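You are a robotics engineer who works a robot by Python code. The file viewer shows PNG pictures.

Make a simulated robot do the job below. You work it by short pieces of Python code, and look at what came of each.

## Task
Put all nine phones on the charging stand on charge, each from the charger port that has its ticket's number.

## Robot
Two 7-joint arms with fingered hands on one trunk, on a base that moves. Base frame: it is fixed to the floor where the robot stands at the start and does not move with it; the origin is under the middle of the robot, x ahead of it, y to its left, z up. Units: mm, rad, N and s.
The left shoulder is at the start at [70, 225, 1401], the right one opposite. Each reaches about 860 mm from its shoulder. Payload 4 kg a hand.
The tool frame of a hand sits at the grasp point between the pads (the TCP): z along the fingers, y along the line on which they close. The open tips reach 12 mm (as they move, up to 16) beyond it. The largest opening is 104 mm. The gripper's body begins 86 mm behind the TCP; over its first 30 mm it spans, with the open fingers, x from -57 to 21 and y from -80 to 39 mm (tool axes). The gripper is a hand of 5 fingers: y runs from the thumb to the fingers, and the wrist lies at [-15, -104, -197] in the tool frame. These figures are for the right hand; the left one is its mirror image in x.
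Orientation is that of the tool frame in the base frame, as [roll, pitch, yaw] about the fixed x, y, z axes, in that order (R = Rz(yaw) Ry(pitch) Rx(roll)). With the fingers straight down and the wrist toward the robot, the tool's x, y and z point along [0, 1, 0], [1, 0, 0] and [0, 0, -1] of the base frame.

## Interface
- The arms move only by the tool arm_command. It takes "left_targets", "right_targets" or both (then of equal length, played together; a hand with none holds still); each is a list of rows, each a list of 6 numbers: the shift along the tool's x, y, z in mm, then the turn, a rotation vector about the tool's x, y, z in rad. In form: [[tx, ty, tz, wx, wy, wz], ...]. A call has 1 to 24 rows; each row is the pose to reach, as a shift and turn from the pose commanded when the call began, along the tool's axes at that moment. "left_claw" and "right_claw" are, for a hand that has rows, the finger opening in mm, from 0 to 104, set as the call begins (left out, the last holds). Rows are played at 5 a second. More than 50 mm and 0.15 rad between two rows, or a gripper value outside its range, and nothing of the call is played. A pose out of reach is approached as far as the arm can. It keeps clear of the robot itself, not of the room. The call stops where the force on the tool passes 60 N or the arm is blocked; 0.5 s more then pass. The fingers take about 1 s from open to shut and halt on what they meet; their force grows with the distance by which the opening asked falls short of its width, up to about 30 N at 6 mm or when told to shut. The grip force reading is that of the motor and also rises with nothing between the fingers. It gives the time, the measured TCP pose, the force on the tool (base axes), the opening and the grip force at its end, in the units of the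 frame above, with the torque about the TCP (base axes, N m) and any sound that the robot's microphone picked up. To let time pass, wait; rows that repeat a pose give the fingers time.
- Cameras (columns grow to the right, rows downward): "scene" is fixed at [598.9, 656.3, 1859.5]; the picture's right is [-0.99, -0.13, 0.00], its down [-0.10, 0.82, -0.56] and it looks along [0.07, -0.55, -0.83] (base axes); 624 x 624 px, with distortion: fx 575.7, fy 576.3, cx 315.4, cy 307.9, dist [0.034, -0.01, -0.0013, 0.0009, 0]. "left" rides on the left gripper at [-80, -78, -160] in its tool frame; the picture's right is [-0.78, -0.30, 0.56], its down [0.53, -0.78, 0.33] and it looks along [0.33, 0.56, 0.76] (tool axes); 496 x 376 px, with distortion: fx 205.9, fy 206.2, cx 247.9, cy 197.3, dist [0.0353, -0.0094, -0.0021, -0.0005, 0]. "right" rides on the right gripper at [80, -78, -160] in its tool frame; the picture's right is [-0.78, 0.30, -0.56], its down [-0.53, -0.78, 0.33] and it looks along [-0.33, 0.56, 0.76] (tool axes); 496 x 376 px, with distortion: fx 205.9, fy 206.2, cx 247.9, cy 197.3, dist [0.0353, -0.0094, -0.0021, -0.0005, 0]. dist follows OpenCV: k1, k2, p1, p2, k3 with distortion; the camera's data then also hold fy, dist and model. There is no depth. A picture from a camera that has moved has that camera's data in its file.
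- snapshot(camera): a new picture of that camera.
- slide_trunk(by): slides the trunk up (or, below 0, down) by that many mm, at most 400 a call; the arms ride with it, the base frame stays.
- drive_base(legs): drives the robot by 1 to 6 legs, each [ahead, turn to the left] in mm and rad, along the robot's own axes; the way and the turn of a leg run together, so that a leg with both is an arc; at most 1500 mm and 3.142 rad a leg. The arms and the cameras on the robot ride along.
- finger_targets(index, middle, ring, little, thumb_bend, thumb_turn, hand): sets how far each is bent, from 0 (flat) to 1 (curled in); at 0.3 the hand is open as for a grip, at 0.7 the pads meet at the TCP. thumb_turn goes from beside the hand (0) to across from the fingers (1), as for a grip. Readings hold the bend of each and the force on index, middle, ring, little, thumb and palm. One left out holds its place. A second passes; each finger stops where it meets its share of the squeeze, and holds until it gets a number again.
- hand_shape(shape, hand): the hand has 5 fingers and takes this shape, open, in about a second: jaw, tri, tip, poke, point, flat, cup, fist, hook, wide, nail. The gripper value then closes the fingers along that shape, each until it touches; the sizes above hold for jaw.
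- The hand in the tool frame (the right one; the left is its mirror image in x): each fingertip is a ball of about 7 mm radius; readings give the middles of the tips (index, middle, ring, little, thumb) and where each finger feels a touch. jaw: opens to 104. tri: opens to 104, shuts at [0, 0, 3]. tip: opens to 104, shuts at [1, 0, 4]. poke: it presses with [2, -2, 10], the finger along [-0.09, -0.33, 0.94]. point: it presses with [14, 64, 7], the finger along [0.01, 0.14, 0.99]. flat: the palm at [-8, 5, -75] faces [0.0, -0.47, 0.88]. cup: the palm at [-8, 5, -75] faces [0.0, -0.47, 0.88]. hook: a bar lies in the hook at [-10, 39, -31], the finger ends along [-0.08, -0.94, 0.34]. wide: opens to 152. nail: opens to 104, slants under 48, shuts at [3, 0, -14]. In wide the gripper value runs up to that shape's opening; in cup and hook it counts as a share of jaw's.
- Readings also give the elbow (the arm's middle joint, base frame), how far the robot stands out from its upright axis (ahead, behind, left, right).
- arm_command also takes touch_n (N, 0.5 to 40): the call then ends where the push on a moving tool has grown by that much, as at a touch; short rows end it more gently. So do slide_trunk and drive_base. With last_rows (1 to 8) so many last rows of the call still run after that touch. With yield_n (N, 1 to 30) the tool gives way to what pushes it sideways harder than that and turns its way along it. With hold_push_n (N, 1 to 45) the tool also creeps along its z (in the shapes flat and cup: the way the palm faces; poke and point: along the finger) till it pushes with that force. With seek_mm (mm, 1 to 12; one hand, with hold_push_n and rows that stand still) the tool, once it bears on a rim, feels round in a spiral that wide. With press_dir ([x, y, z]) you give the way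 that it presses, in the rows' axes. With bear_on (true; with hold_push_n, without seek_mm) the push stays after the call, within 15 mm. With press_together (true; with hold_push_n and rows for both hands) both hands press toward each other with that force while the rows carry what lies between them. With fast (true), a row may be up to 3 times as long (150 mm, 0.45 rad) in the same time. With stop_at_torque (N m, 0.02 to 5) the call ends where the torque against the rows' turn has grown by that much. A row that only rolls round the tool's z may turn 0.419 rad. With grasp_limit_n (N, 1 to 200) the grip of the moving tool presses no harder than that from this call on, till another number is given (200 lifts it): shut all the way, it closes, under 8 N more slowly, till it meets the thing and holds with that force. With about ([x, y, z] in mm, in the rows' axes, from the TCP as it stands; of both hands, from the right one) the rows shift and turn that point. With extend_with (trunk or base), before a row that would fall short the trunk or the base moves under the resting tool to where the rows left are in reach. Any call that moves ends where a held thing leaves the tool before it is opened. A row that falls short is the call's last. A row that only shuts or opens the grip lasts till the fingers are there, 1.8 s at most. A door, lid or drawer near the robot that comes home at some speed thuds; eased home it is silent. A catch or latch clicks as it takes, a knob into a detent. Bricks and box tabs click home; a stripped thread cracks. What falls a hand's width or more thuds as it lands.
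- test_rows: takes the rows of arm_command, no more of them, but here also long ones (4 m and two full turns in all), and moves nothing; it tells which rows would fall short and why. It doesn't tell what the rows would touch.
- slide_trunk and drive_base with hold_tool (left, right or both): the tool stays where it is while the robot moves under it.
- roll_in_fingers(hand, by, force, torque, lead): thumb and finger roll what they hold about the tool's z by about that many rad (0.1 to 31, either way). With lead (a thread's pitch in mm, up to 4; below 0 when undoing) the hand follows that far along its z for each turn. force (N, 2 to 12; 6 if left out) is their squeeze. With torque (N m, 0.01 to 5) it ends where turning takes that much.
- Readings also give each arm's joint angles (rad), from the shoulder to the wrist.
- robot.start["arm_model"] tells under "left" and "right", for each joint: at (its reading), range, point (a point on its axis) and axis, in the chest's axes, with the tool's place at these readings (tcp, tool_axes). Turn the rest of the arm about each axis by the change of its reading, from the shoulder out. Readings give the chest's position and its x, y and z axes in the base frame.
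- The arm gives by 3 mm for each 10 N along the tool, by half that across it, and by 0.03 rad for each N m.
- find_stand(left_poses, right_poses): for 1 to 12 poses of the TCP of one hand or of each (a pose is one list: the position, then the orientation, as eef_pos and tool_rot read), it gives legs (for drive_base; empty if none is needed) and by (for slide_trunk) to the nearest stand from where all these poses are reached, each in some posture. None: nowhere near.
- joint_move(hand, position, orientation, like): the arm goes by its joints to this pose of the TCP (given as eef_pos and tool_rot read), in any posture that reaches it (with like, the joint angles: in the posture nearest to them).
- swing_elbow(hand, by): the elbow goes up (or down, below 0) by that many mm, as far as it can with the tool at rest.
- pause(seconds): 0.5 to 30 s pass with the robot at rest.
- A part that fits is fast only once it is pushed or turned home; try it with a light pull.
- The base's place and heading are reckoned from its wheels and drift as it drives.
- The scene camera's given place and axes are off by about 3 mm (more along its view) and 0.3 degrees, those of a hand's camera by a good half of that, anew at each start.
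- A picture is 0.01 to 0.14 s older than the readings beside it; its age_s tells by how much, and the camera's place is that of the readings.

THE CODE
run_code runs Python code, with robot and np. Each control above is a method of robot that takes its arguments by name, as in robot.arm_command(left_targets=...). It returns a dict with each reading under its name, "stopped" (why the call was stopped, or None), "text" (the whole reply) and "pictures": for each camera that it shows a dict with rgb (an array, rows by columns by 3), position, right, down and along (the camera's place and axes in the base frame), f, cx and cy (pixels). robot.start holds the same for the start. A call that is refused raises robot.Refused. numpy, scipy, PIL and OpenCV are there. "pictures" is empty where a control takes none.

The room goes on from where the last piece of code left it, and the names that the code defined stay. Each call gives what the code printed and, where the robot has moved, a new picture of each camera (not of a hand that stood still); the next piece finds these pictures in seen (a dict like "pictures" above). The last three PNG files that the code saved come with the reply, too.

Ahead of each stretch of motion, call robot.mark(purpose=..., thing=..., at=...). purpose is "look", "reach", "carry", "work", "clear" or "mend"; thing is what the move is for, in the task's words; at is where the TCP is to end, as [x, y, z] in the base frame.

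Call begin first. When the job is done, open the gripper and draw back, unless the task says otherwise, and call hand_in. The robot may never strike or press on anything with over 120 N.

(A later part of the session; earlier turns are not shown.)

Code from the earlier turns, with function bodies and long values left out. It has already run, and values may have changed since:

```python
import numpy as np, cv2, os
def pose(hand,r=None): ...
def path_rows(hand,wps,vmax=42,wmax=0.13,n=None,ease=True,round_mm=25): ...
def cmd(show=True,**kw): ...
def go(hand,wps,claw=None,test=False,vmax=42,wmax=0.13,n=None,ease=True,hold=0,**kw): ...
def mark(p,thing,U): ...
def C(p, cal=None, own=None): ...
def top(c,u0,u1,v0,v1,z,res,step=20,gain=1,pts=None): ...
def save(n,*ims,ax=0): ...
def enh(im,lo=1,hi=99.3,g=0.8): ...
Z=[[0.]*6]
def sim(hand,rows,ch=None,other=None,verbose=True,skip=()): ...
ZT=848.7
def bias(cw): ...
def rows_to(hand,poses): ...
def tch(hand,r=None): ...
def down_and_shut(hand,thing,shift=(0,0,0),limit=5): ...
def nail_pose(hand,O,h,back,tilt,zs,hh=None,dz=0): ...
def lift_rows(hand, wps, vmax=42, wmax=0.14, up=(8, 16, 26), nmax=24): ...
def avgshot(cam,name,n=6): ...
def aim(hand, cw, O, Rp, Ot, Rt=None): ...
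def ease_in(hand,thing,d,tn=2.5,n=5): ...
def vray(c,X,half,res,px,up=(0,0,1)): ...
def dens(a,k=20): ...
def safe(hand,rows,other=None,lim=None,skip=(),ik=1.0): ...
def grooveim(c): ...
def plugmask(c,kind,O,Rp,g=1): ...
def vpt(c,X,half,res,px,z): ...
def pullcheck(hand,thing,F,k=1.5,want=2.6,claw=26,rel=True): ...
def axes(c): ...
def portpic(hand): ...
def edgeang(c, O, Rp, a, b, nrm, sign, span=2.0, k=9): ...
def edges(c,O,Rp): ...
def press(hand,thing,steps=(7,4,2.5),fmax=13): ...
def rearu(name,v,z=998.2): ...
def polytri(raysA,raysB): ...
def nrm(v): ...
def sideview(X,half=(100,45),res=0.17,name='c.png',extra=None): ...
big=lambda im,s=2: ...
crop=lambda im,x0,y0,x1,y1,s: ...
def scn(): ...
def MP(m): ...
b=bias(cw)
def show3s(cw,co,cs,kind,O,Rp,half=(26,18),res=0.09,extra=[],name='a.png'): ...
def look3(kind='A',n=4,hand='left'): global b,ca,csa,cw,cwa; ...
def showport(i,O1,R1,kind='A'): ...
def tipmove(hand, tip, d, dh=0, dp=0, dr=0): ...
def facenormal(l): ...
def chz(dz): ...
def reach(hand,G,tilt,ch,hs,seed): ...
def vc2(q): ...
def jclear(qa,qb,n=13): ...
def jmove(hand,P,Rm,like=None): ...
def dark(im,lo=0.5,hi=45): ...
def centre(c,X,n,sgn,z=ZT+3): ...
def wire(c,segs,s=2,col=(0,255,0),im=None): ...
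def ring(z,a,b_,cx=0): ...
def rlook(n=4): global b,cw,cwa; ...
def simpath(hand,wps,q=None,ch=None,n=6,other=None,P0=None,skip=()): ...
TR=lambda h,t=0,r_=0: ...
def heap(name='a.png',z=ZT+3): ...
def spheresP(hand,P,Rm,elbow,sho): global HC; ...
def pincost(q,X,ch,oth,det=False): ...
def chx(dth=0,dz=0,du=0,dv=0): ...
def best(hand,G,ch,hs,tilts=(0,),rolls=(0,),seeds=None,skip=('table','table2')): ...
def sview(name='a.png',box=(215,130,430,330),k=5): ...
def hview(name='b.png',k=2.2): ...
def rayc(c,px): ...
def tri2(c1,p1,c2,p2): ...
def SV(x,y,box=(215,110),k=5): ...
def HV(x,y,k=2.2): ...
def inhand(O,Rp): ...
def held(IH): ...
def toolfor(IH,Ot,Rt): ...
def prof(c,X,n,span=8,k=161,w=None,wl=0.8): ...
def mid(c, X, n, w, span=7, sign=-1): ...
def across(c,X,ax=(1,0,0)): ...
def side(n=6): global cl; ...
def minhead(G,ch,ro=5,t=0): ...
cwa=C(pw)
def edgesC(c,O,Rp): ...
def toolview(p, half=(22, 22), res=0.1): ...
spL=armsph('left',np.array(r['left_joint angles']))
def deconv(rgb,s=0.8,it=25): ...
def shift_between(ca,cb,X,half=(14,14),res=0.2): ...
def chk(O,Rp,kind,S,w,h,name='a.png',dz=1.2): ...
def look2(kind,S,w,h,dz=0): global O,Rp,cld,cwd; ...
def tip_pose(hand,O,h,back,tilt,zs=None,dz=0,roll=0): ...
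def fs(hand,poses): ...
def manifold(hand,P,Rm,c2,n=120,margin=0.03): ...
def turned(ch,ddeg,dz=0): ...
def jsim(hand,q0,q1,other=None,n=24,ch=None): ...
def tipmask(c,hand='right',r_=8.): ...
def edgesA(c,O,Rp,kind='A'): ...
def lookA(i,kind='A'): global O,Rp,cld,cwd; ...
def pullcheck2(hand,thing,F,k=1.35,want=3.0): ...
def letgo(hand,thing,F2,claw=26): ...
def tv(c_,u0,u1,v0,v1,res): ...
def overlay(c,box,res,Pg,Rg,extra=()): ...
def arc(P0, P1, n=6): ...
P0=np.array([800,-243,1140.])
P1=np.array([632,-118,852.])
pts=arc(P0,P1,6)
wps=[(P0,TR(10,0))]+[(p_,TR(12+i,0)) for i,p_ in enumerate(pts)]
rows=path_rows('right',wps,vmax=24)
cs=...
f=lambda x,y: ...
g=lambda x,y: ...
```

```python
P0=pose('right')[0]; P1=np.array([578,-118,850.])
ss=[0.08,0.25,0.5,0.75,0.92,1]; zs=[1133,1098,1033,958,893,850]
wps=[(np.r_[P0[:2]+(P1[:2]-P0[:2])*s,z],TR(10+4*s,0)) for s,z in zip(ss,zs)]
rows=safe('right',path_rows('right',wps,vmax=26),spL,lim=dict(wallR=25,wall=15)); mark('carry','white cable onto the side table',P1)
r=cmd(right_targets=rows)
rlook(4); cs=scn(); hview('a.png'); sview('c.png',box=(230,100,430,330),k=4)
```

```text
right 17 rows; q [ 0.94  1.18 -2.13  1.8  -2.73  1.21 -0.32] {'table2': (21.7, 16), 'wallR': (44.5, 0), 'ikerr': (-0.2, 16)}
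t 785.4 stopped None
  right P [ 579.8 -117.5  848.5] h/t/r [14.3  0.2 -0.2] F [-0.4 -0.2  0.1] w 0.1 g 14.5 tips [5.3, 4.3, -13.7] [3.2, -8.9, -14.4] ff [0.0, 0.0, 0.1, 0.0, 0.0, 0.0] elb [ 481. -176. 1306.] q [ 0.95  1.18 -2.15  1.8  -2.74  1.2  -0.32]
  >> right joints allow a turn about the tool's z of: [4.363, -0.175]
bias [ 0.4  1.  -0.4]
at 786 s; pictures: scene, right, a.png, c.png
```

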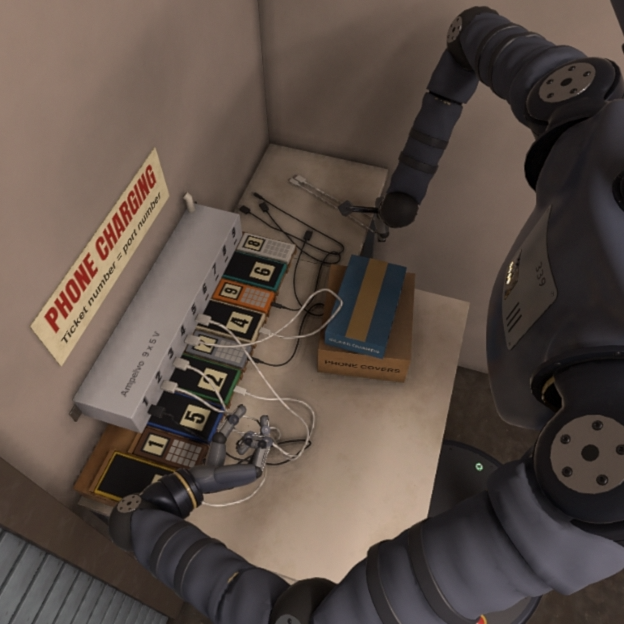

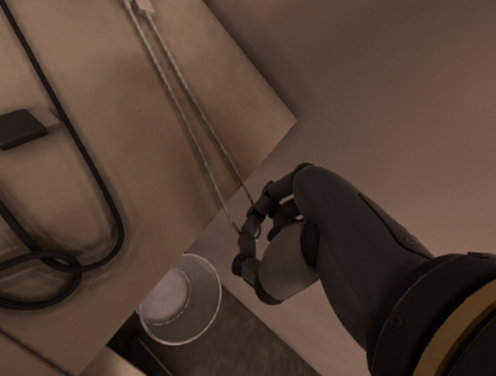

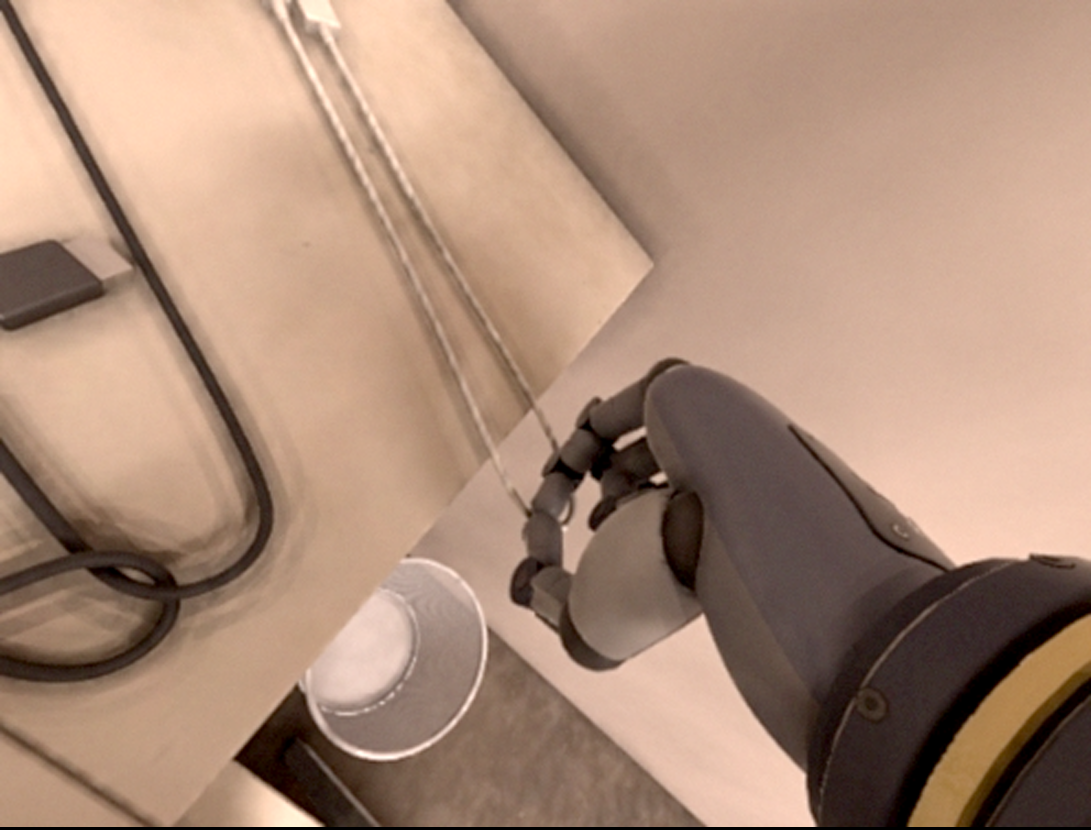

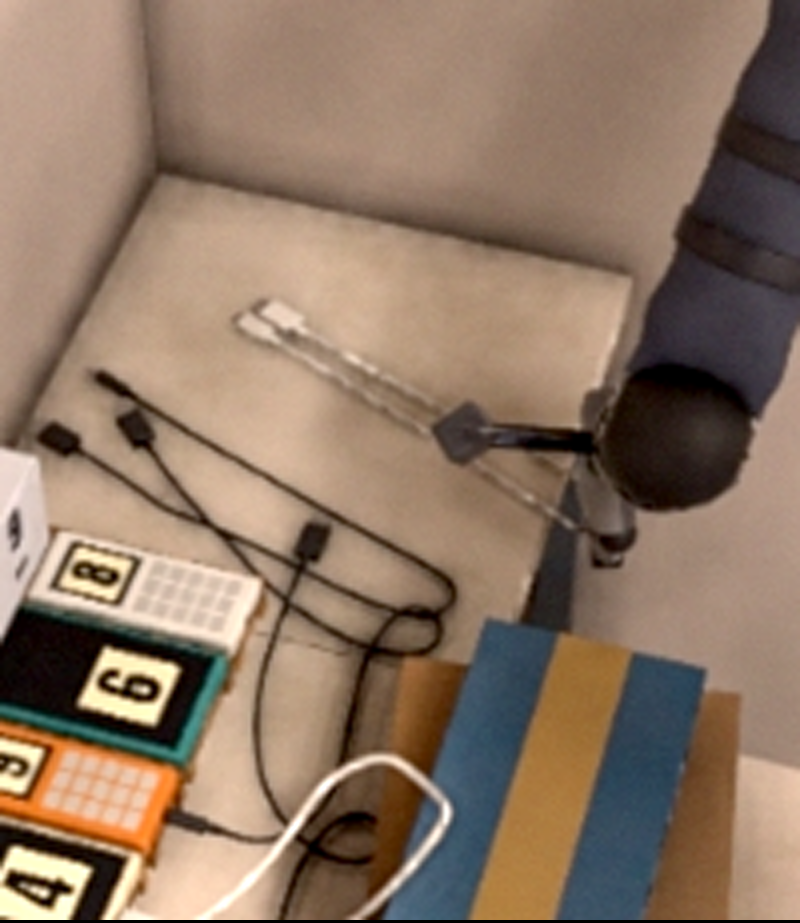

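```python
p=avgshot('scene','Sa',24); p['pre']=True; csa=C(p); csa['rgb']=deconv(csa['rgb'],0.6,12)
save('a.png',enh(top(csa,570,935,-290,20,ZT+3,0.3,step=20),g=0.8))
rlook(12); save('b.png',enh(top(cwa,560,860,-290,20,ZT+3,0.3,step=20),g=0.8))
```

```text
bias [ 0.4  1.  -0.4]
at 786 s; pictures: a.png, b.png
```

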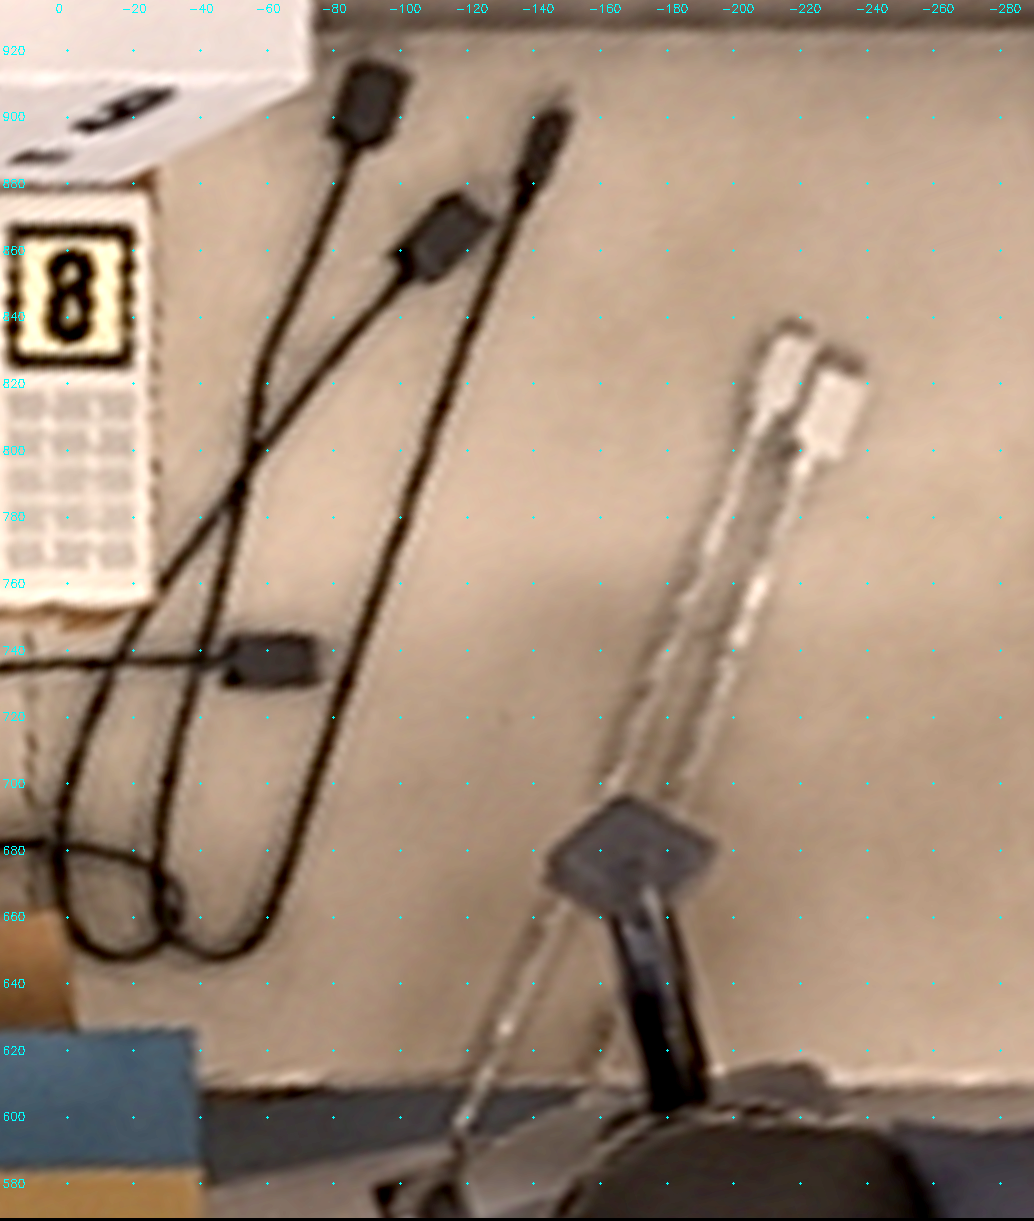

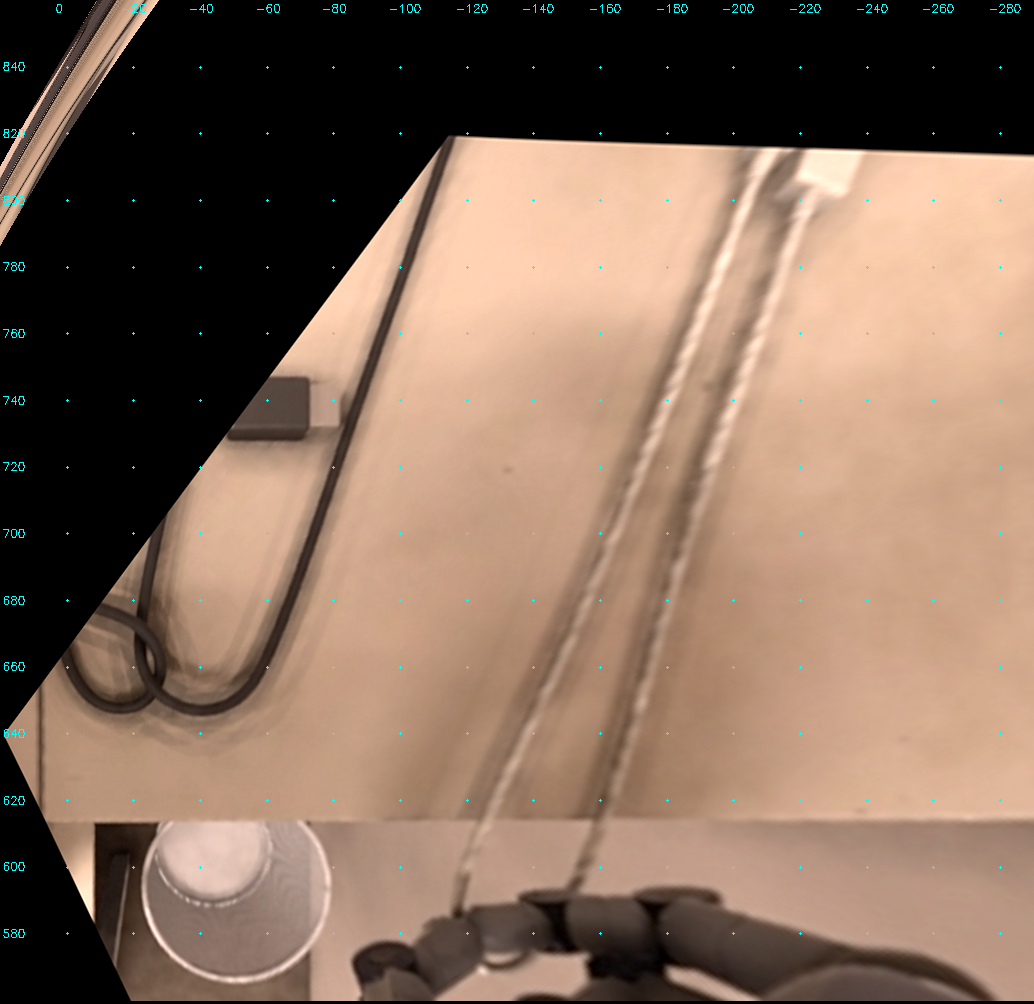

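```python
wps=[((650,-140,853),TR(-5,0)),((725,-165,860),TR(-18,3)),((778,-181,878),TR(-20,5)),((786,-165,872),TR(-18,6)),((788,-160,849),TR(-18,6))]
rows=safe('right',path_rows('right',wps,vmax=20),spL,lim=dict(wallR=25,wall=8)); mark('carry','USB-C plug for phone 6 off its neighbour',wps[-1][0])
r=cmd(right_targets=rows)
rlook(8); cs=scn(); hview('a.png'); sview('c.png',box=(230,100,430,330),k=4)
save('b.png',enh(top(cwa,740,890,-270,-100,ZT+3,0.18,step=20),g=0.8))
```

```text
right 15 rows; q [ 1.03  0.76 -1.91  0.86 -2.05  1.15 -0.61] {'table2': (5.3, 14), 'wall': (29.5, 14), 'ikerr': (-0.3, 14)}
t 789.0 stopped None
  right P [ 789.2 -161.8  848.9] h/t/r [-18.2   6.2   0.4] F [ 0.7  0.2 -0.4] w 0.1 g 13.8 tips [5.3, 4.3, -13.7] [3.2, -8.9, -14.4] ff [0.0, 0.1, 0.0, 0.0, 0.0, 0.0] elb [ 567.  -81. 1261.] q [ 1.01  0.77 -1.87  0.85 -2.07  1.16 -0.62]
  >> right joints allow a turn about the tool's z of: [0.524, -1.047]
bias [ 1.3 -0.6 -0.1]
at 789 s; pictures: scene, right, a.png, c.png, b.png
```

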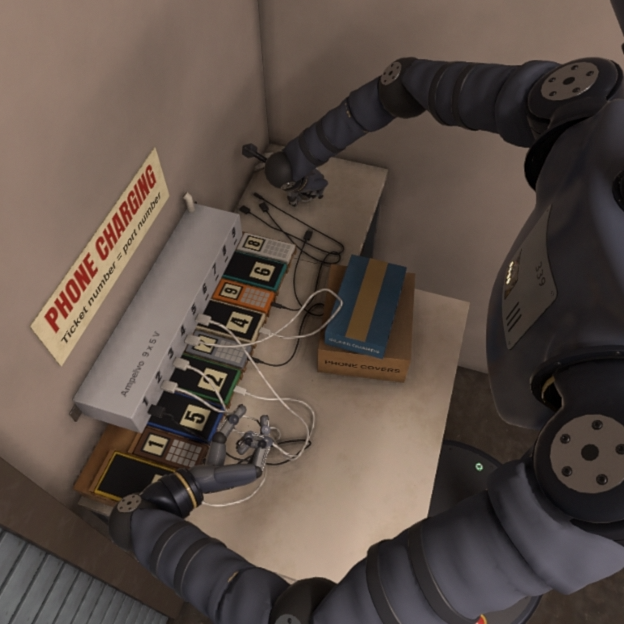

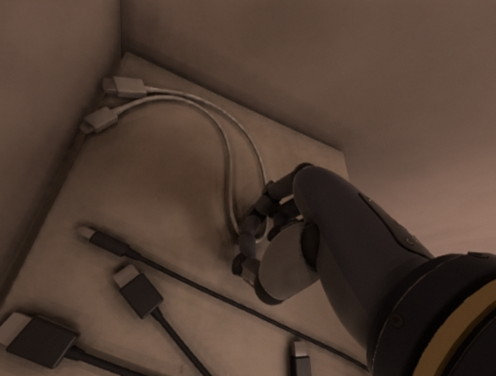

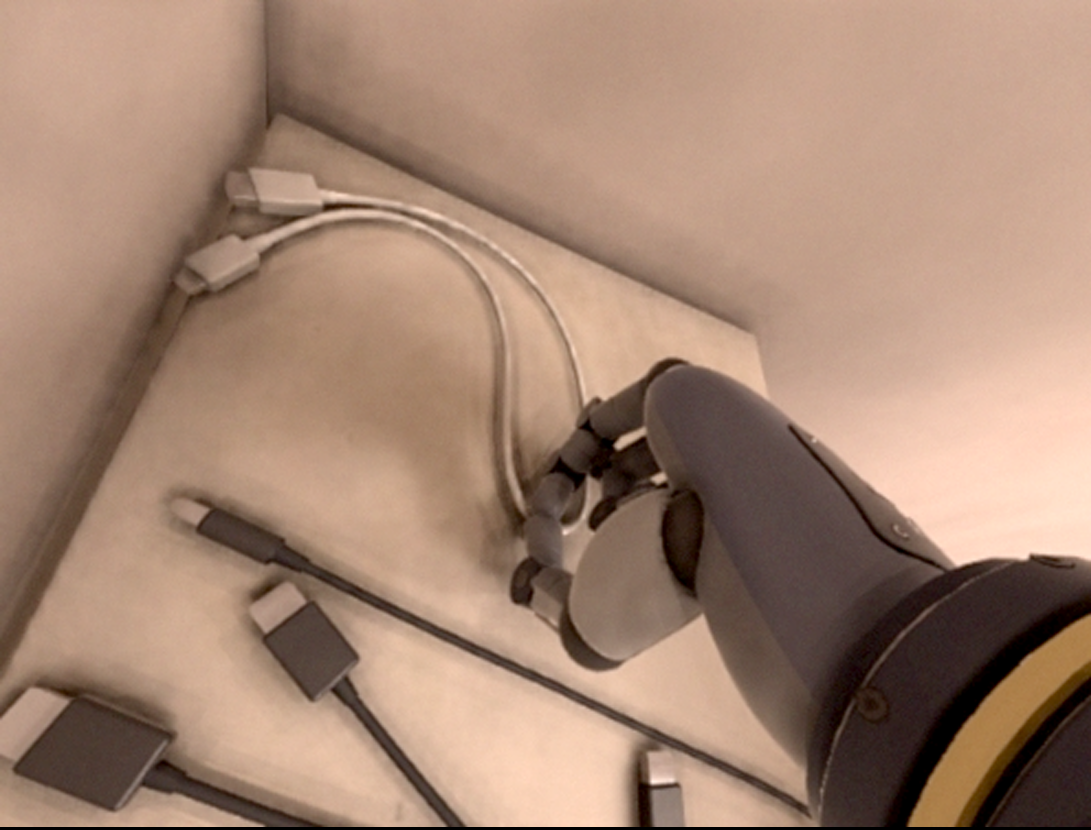

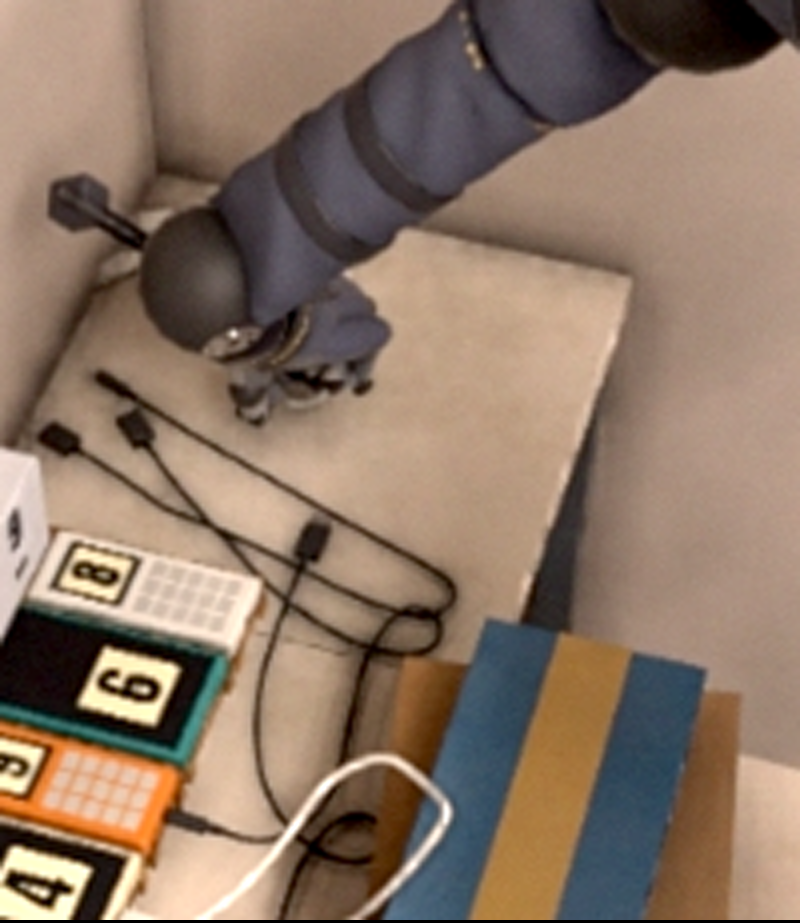

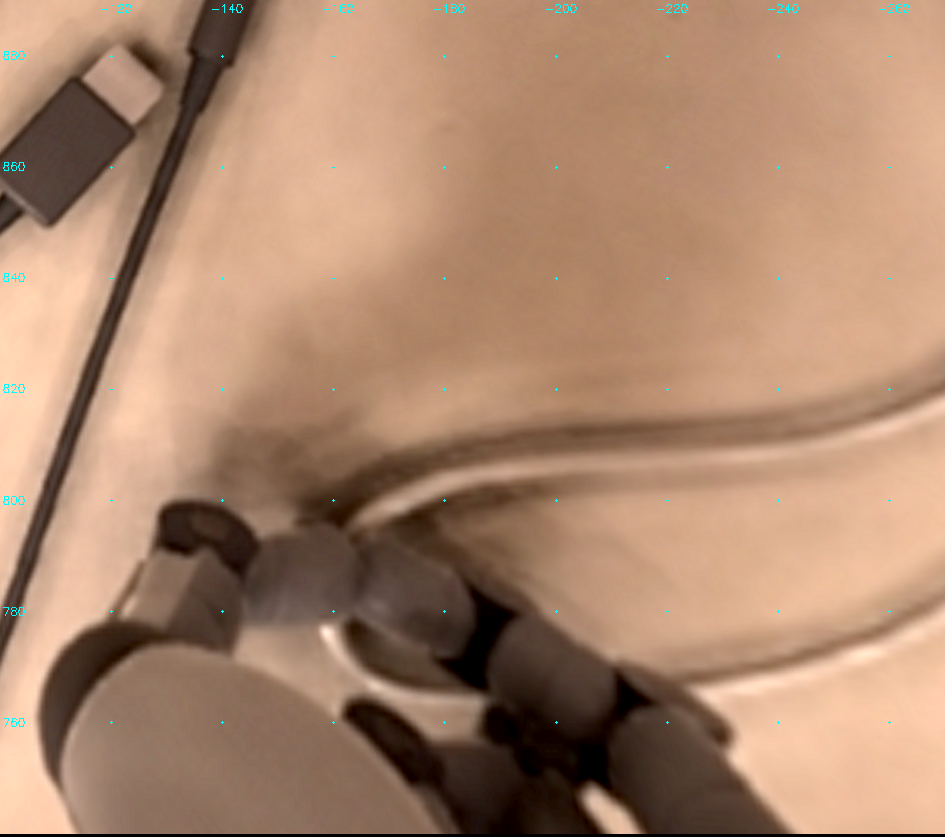

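```python
wps=[((740,-150,853),TR(-12,3)),((660,-140,853),TR(0,0)),((585,-135,851),TR(6,0))]
rows=safe('right',path_rows('right',wps,vmax=24),spL,lim=dict(wallR=25,wall=8)); mark('mend','white cable back from the wall',wps[-1][0])
r=cmd(right_targets=rows)
p=avgshot('scene','Sa',16); p['pre']=True; csa=C(p); csa['rgb']=deconv(csa['rgb'],0.6,12)
save('a.png',enh(top(csa,570,935,-320,20,ZT+3,0.33,step=20),g=0.8))
rlook(8); save('b.png',enh(top(cwa,560,860,-320,20,ZT+3,0.33,step=20),g=0.8))
```

```text
right 11 rows; q [ 0.95  1.19 -2.1   1.75 -2.61  1.2  -0.32] {'table2': (5.8, 0), 'wall': (38.4, 0), 'ikerr': (-0.2, 10)}
t 791.5 stopped None
  right P [ 583.  -134.3  851.5] h/t/r [ 6.  -0.  -0.3] F [-0.4 -0.3 -1.1] w 0.1 g 14.2 tips [5.3, 4.3, -13.7] [3.2, -8.9, -14.4] ff [0.0, 0.0, 0.0, 0.0, 0.1, 0.0] elb [ 478. -176. 1310.] q [ 0.95  1.19 -2.1   1.75 -2.62  1.21 -0.31]
  >> right joints allow a turn about the tool's z of: [4.189, -0.349]
bias [0.4 0.3 0.1]
at 791 s; pictures: scene, right, a.png, b.png
```

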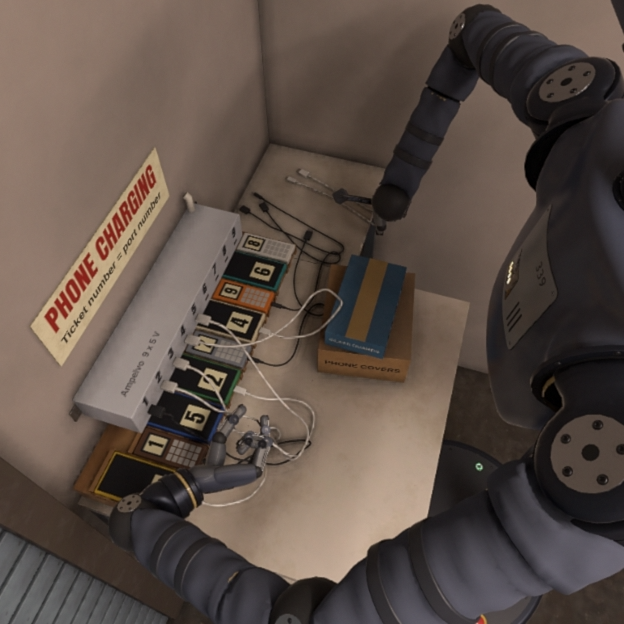

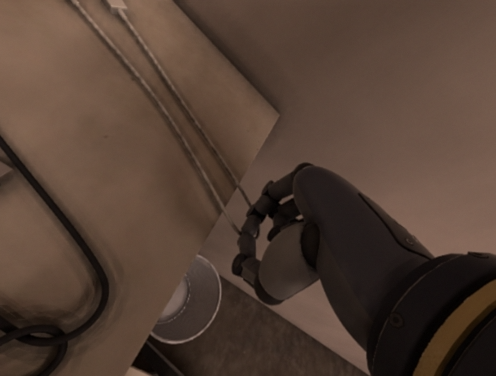

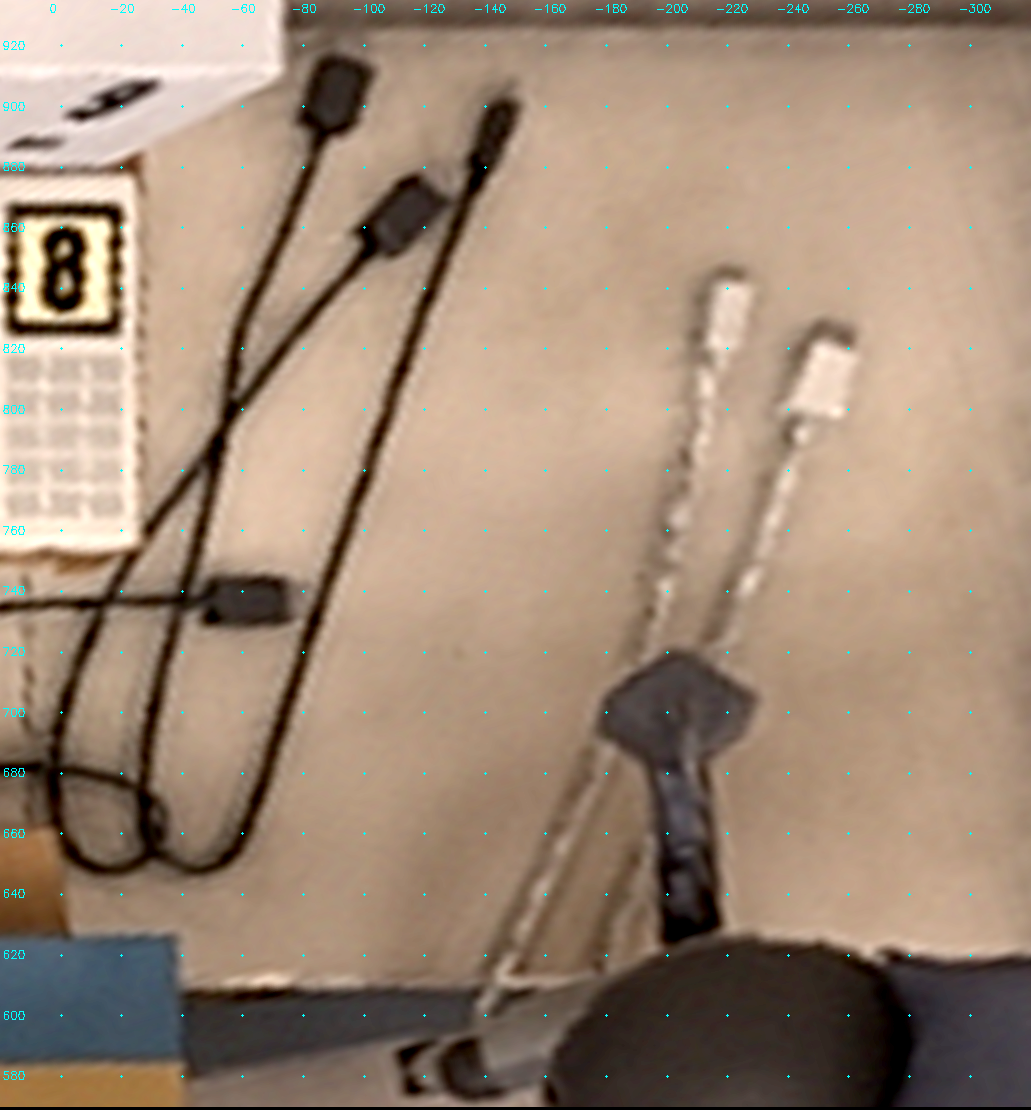

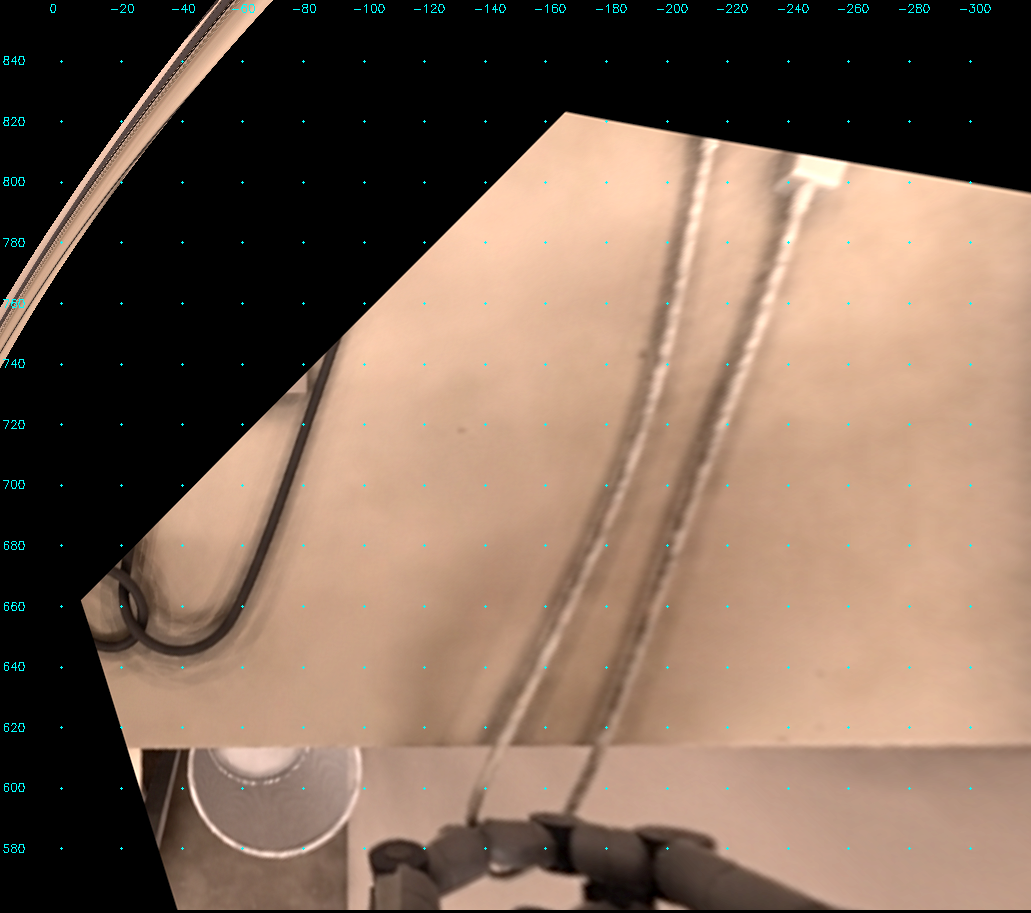

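```python
P,Rm=pose('right'); Oa=np.array([624,-181.5,ZT+2]); Ph,Rh=nail_pose('right',Oa,-14,0,0,ZT,dz=12)
mark('clear','white cable',P+[0,0,20])
r=cmd(right_targets=rows_to('right',[(P+[0,0,-4],Rm)]*3+[(P+[0,0,8],Rm),(P+[4,-6,22],TR(3,0))]),right_claw=20.,show=False)
mark('reach','USB-A leg of the white cable',Ph)
r=go('right',[(Ph+[-8,8,12],TR(-10,0)),(Ph,Rh)],vmax=25)
rlook(8); P,Rm=pose('right'); hview('a.png')
save('b.png',overlay(cwa,(560,700,-240,-100),0.16,P-b-[0,0,12],Rm))
```

```text
t 794.1 stopped None
  right P [ 623.1 -183.3  853.4] h/t/r [-14.1  -0.2   0.1] F [ 0.2 -0.1 -0.1] w 20.5 g 0.1 tips [2.1, 18.6, -12.5] [2.1, -17.5, -14.8] ff [0.1, 0.0, 0.1, 0.0, 0.0, 0.0] elb [ 492. -167. 1313.] q [ 1.    1.15 -2.02  1.48 -2.25  1.16 -0.38]
  >> right joints allow a turn about the tool's z of: [4.189, -0.698]
bias [ 0.6 -0.3 -0.3]
0 [ 620.1 -201.6  854.1] [ 614.7 -223.   859. ]
4 [ 628.9 -166.6  856.5] [ 634.3 -145.3  861.6]
1 [ 615.9 -176.9  888.9]
2 [ 600.6 -170.   897.7]
3 [ 589.5 -167.2  904.1]
at 794 s; pictures: scene, right, a.png, b.png
```

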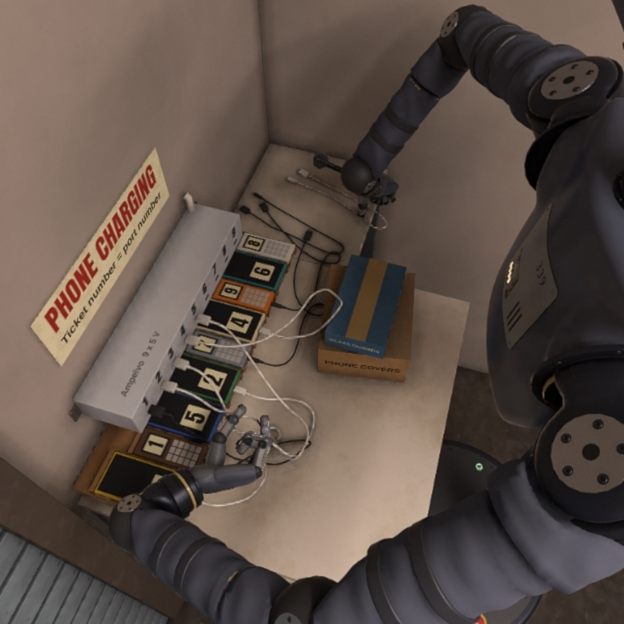

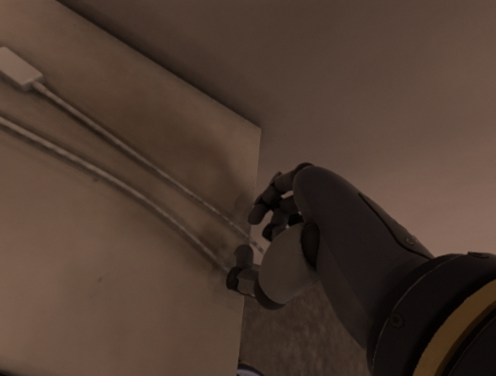

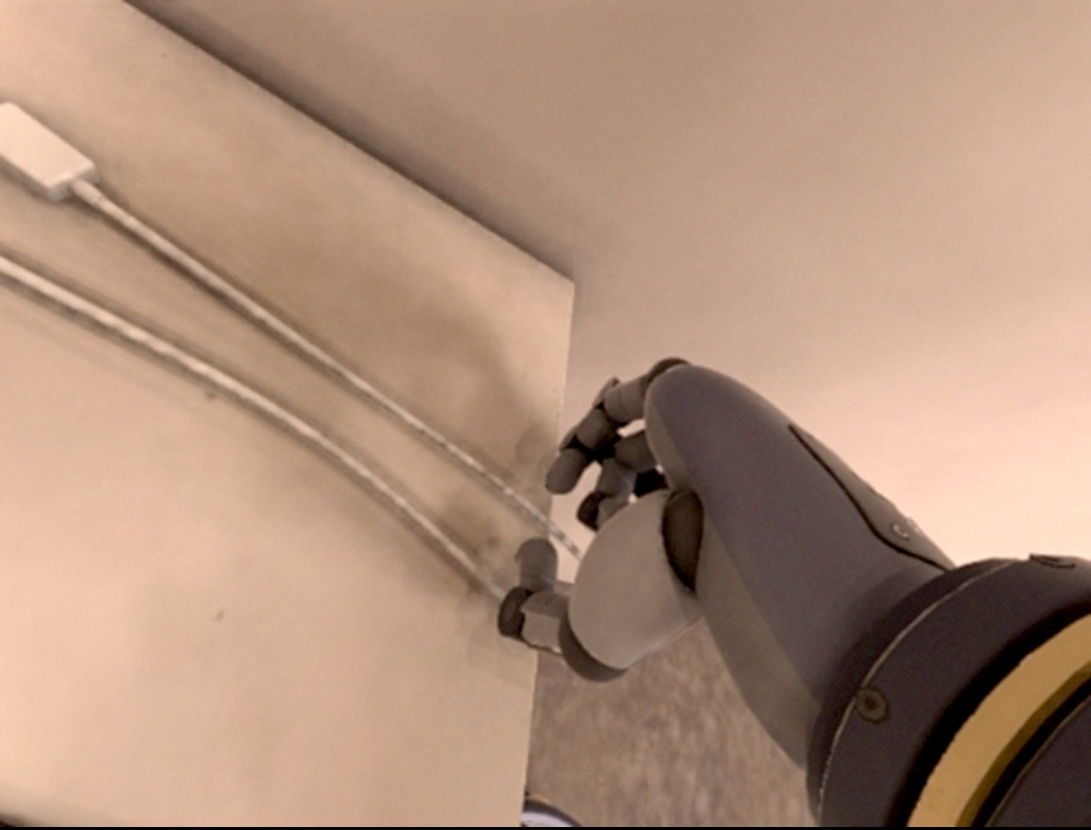

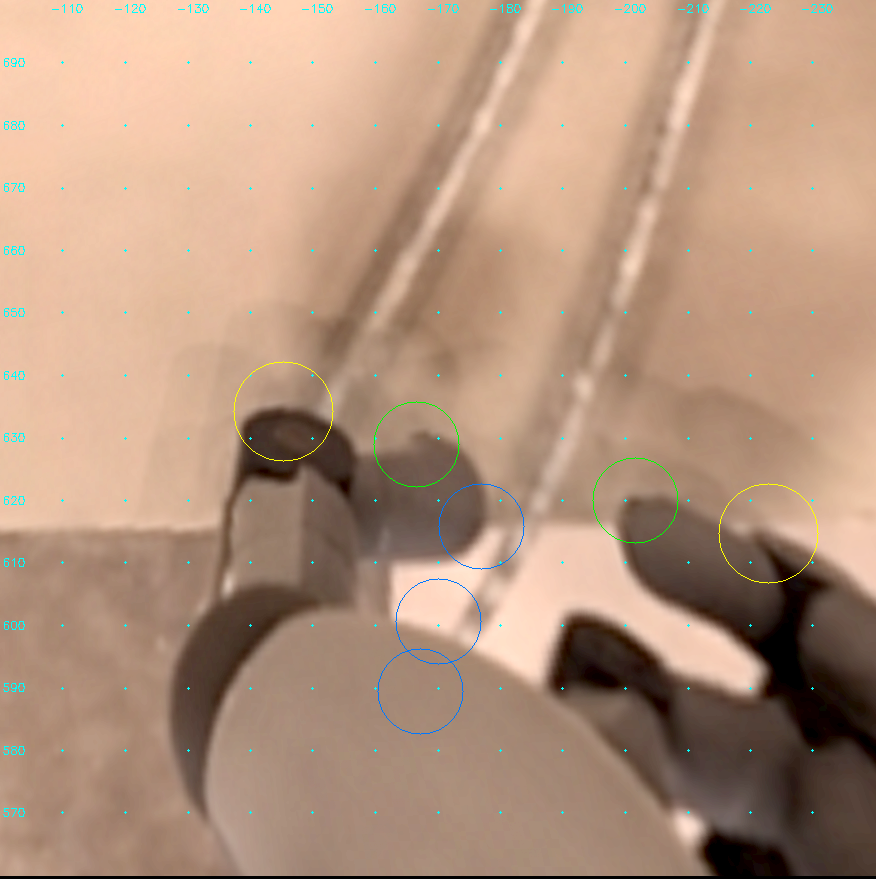

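```python
Pg,Rg=nail_pose('right',np.array([628,-189.5,ZT+2])+b*[1,1,0],-16,0,0,ZT,dz=3.5)
mark('reach','USB-A leg of the white cable',Pg)
r=go('right',[(Pg,Rg)],n=3,touch_n=3,show=False)
pdn=down_and_shut('right','white cable')
mark('work','grip USB-A leg of the white cable',pose('right')[0])
r=cmd(right_targets=Z*5,right_claw=0.,grasp_limit_n=14,hold_push_n=2.5,press_dir=pdn,show=False); print(r['right_width'],tch('right'))
P,Rm=pose('right'); Pe=P+[-35,4,5]
mark('carry','USB-A plug away from the USB-C plug',Pe)
r=go('right',[(P+[-1,0,6],Rm),(Pe,Rm)],vmax=12)
rlook(6); cs=scn(); hview('a.png'); save('b.png',enh(top(cs,540,935,-320,20,ZT+3,0.4,step=20),g=0.8))
```

```text
down [ 626.7 -190.7  842.2] Fz [-0.18, -0.24, 0.63] ff [2.6, 0.1, 0.0, 0.1, 0.0, 0.1] touch {0: [5.6, 12.9, -7.5]} z [np.float64(849.7)]
0.0 {0: [7.0, 8.9, -7.2], 4: [-0.8, -3.7, -5.6]}
t 799.6 stopped None
  right P [ 592.2 -186.8  847.8] h/t/r [-16.   -0.1   0. ] F [ 0.4 -0.2  0.1] w 0.0 g 13.7 tips [3.7, 4.3, -13.1] [1.5, -8.8, -14.0] ff [0.0, 0.0, 0.0, 0.1, 0.1, 0.0] elb [ 477. -176. 1312.] q [ 0.95  1.18 -2.03  1.53 -2.28  1.15 -0.3 ]
  >> right joints allow a turn about the tool's z of: [4.014, -0.698]
bias [ 0.5 -0.4 -0.2]
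at 800 s; pictures: scene, right, a.png, b.png
```

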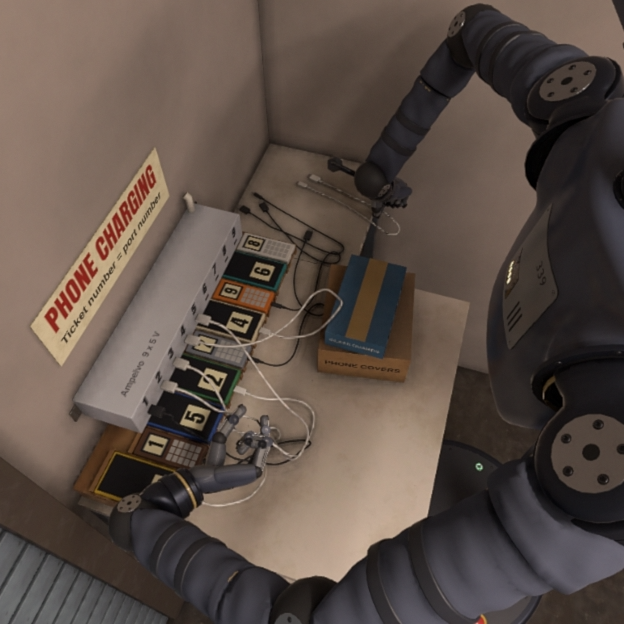

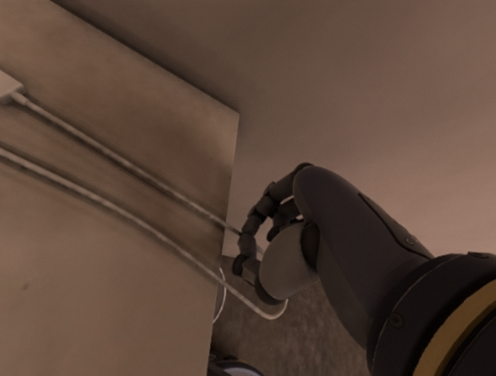

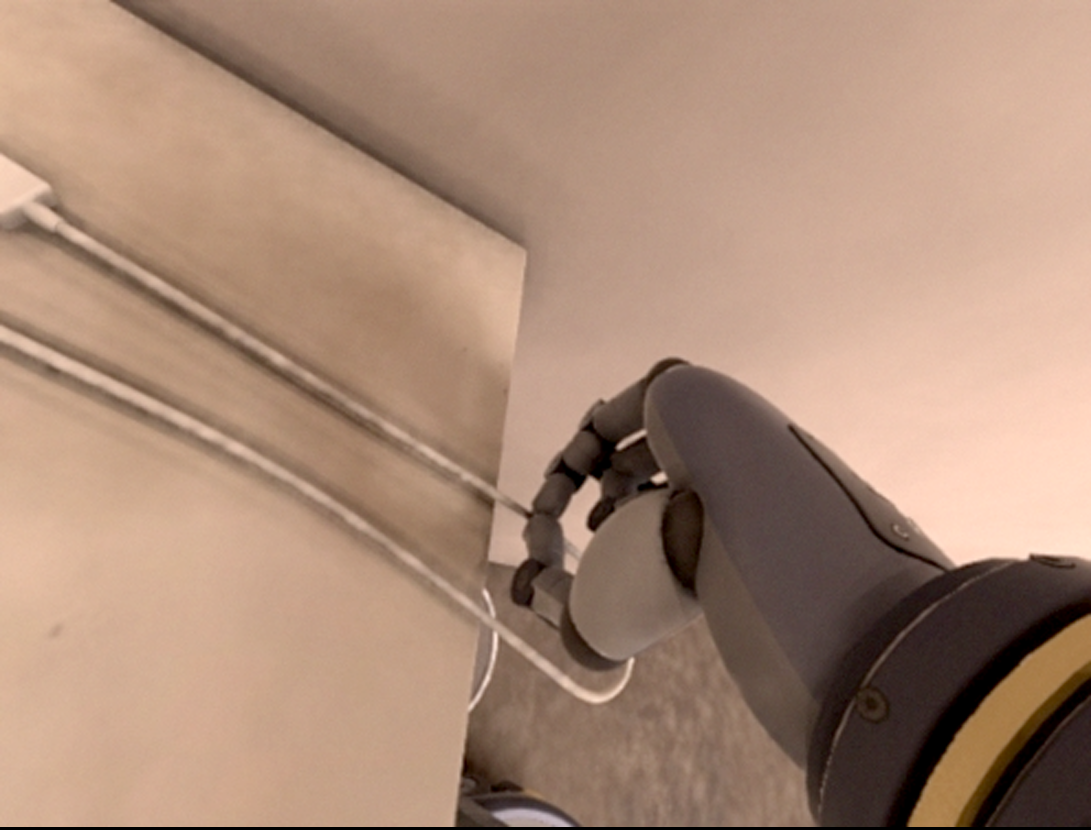

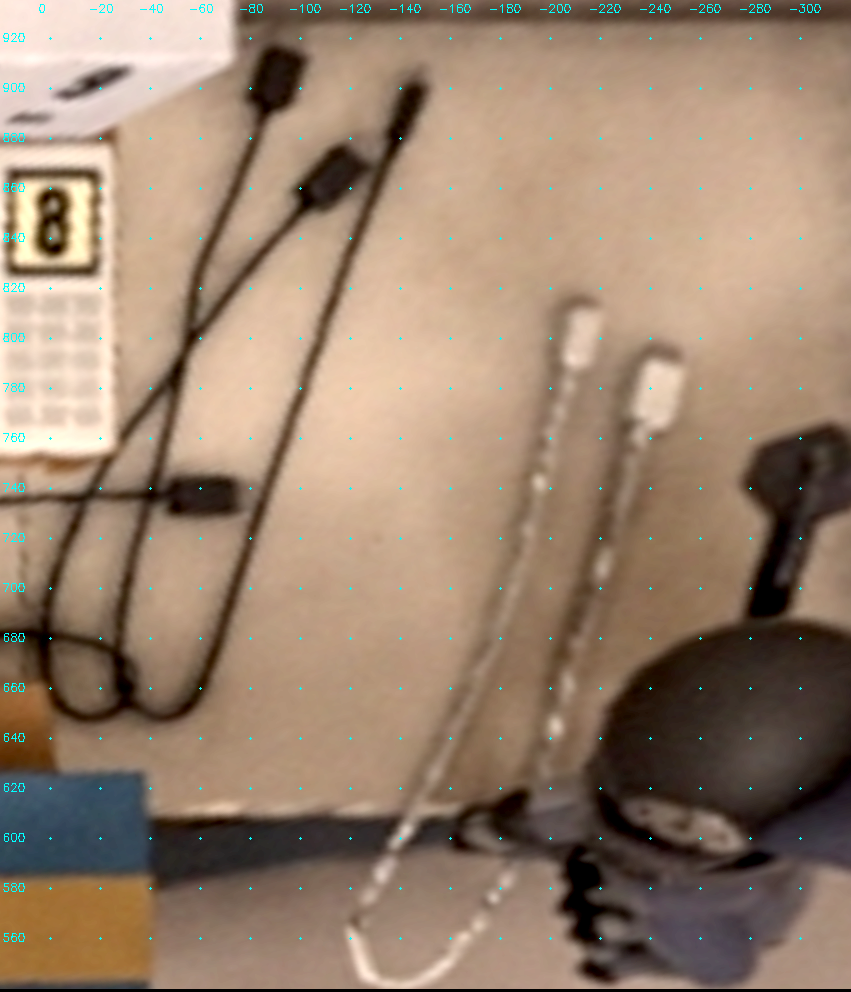

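```python
P,Rm=pose('right'); Oa=np.array([750,-198.5,ZT+2]); Ph,Rh=nail_pose('right',Oa,-12,0,2,ZT,dz=13)
mark('clear','white cable',P+[0,0,20])
r=cmd(right_targets=rows_to('right',[(P+[0,0,-3],Rm)]*3+[(P+[0,0,8],Rm),(P+[8,-1,22],Rm)]),right_claw=18.,show=False)
mark('reach','USB-C leg of the white cable',Ph)
rows=safe('right',path_rows('right',[(Ph+[-25,3,16],Rh),(Ph,Rh)],vmax=36),spL); r=cmd(right_targets=rows)
rlook(8); P,Rm=pose('right'); hview('a.png')
save('b.png',overlay(cwa,(700,840,-280,-140),0.16,P-b-[0,0,13],Rm))
```

```text
right 6 rows; q [ 1.02  0.92 -1.93  1.   -2.09  1.1  -0.7 ] {'table2': (11.9, 5), 'ikerr': (-0.1, 3)}
t 803.0 stopped None
  right P [ 749.2 -199.7  856.6] h/t/r [-12.2   1.9   0.1] F [ 0.7 -0.9 -0.7] w 19.0 g 0.1 tips [3.3, 16.7, -14.2] [2.0, -17.2, -15.0] ff [0.0, 0.0, 0.0, 0.1, 0.0, 0.1] elb [ 541. -118. 1282.] q [ 1.01  0.92 -1.9   1.01 -2.1   1.11 -0.71]
  >> right joints allow a turn about the tool's z of: [0.698, -1.047]
bias [ 0.7  0.  -0.1]
0 [ 747.8 -216.7  858. ] [ 743.  -238.1  862.9]
4 [ 753.7 -183.2  858.8] [ 758.2 -161.7  863.8]
1 [ 739.  -193.9  890.2]
2 [ 723.9 -187.4  898.8]
3 [ 711.9 -184.   904.5]
at 803 s; pictures: scene, right, a.png, b.png
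```

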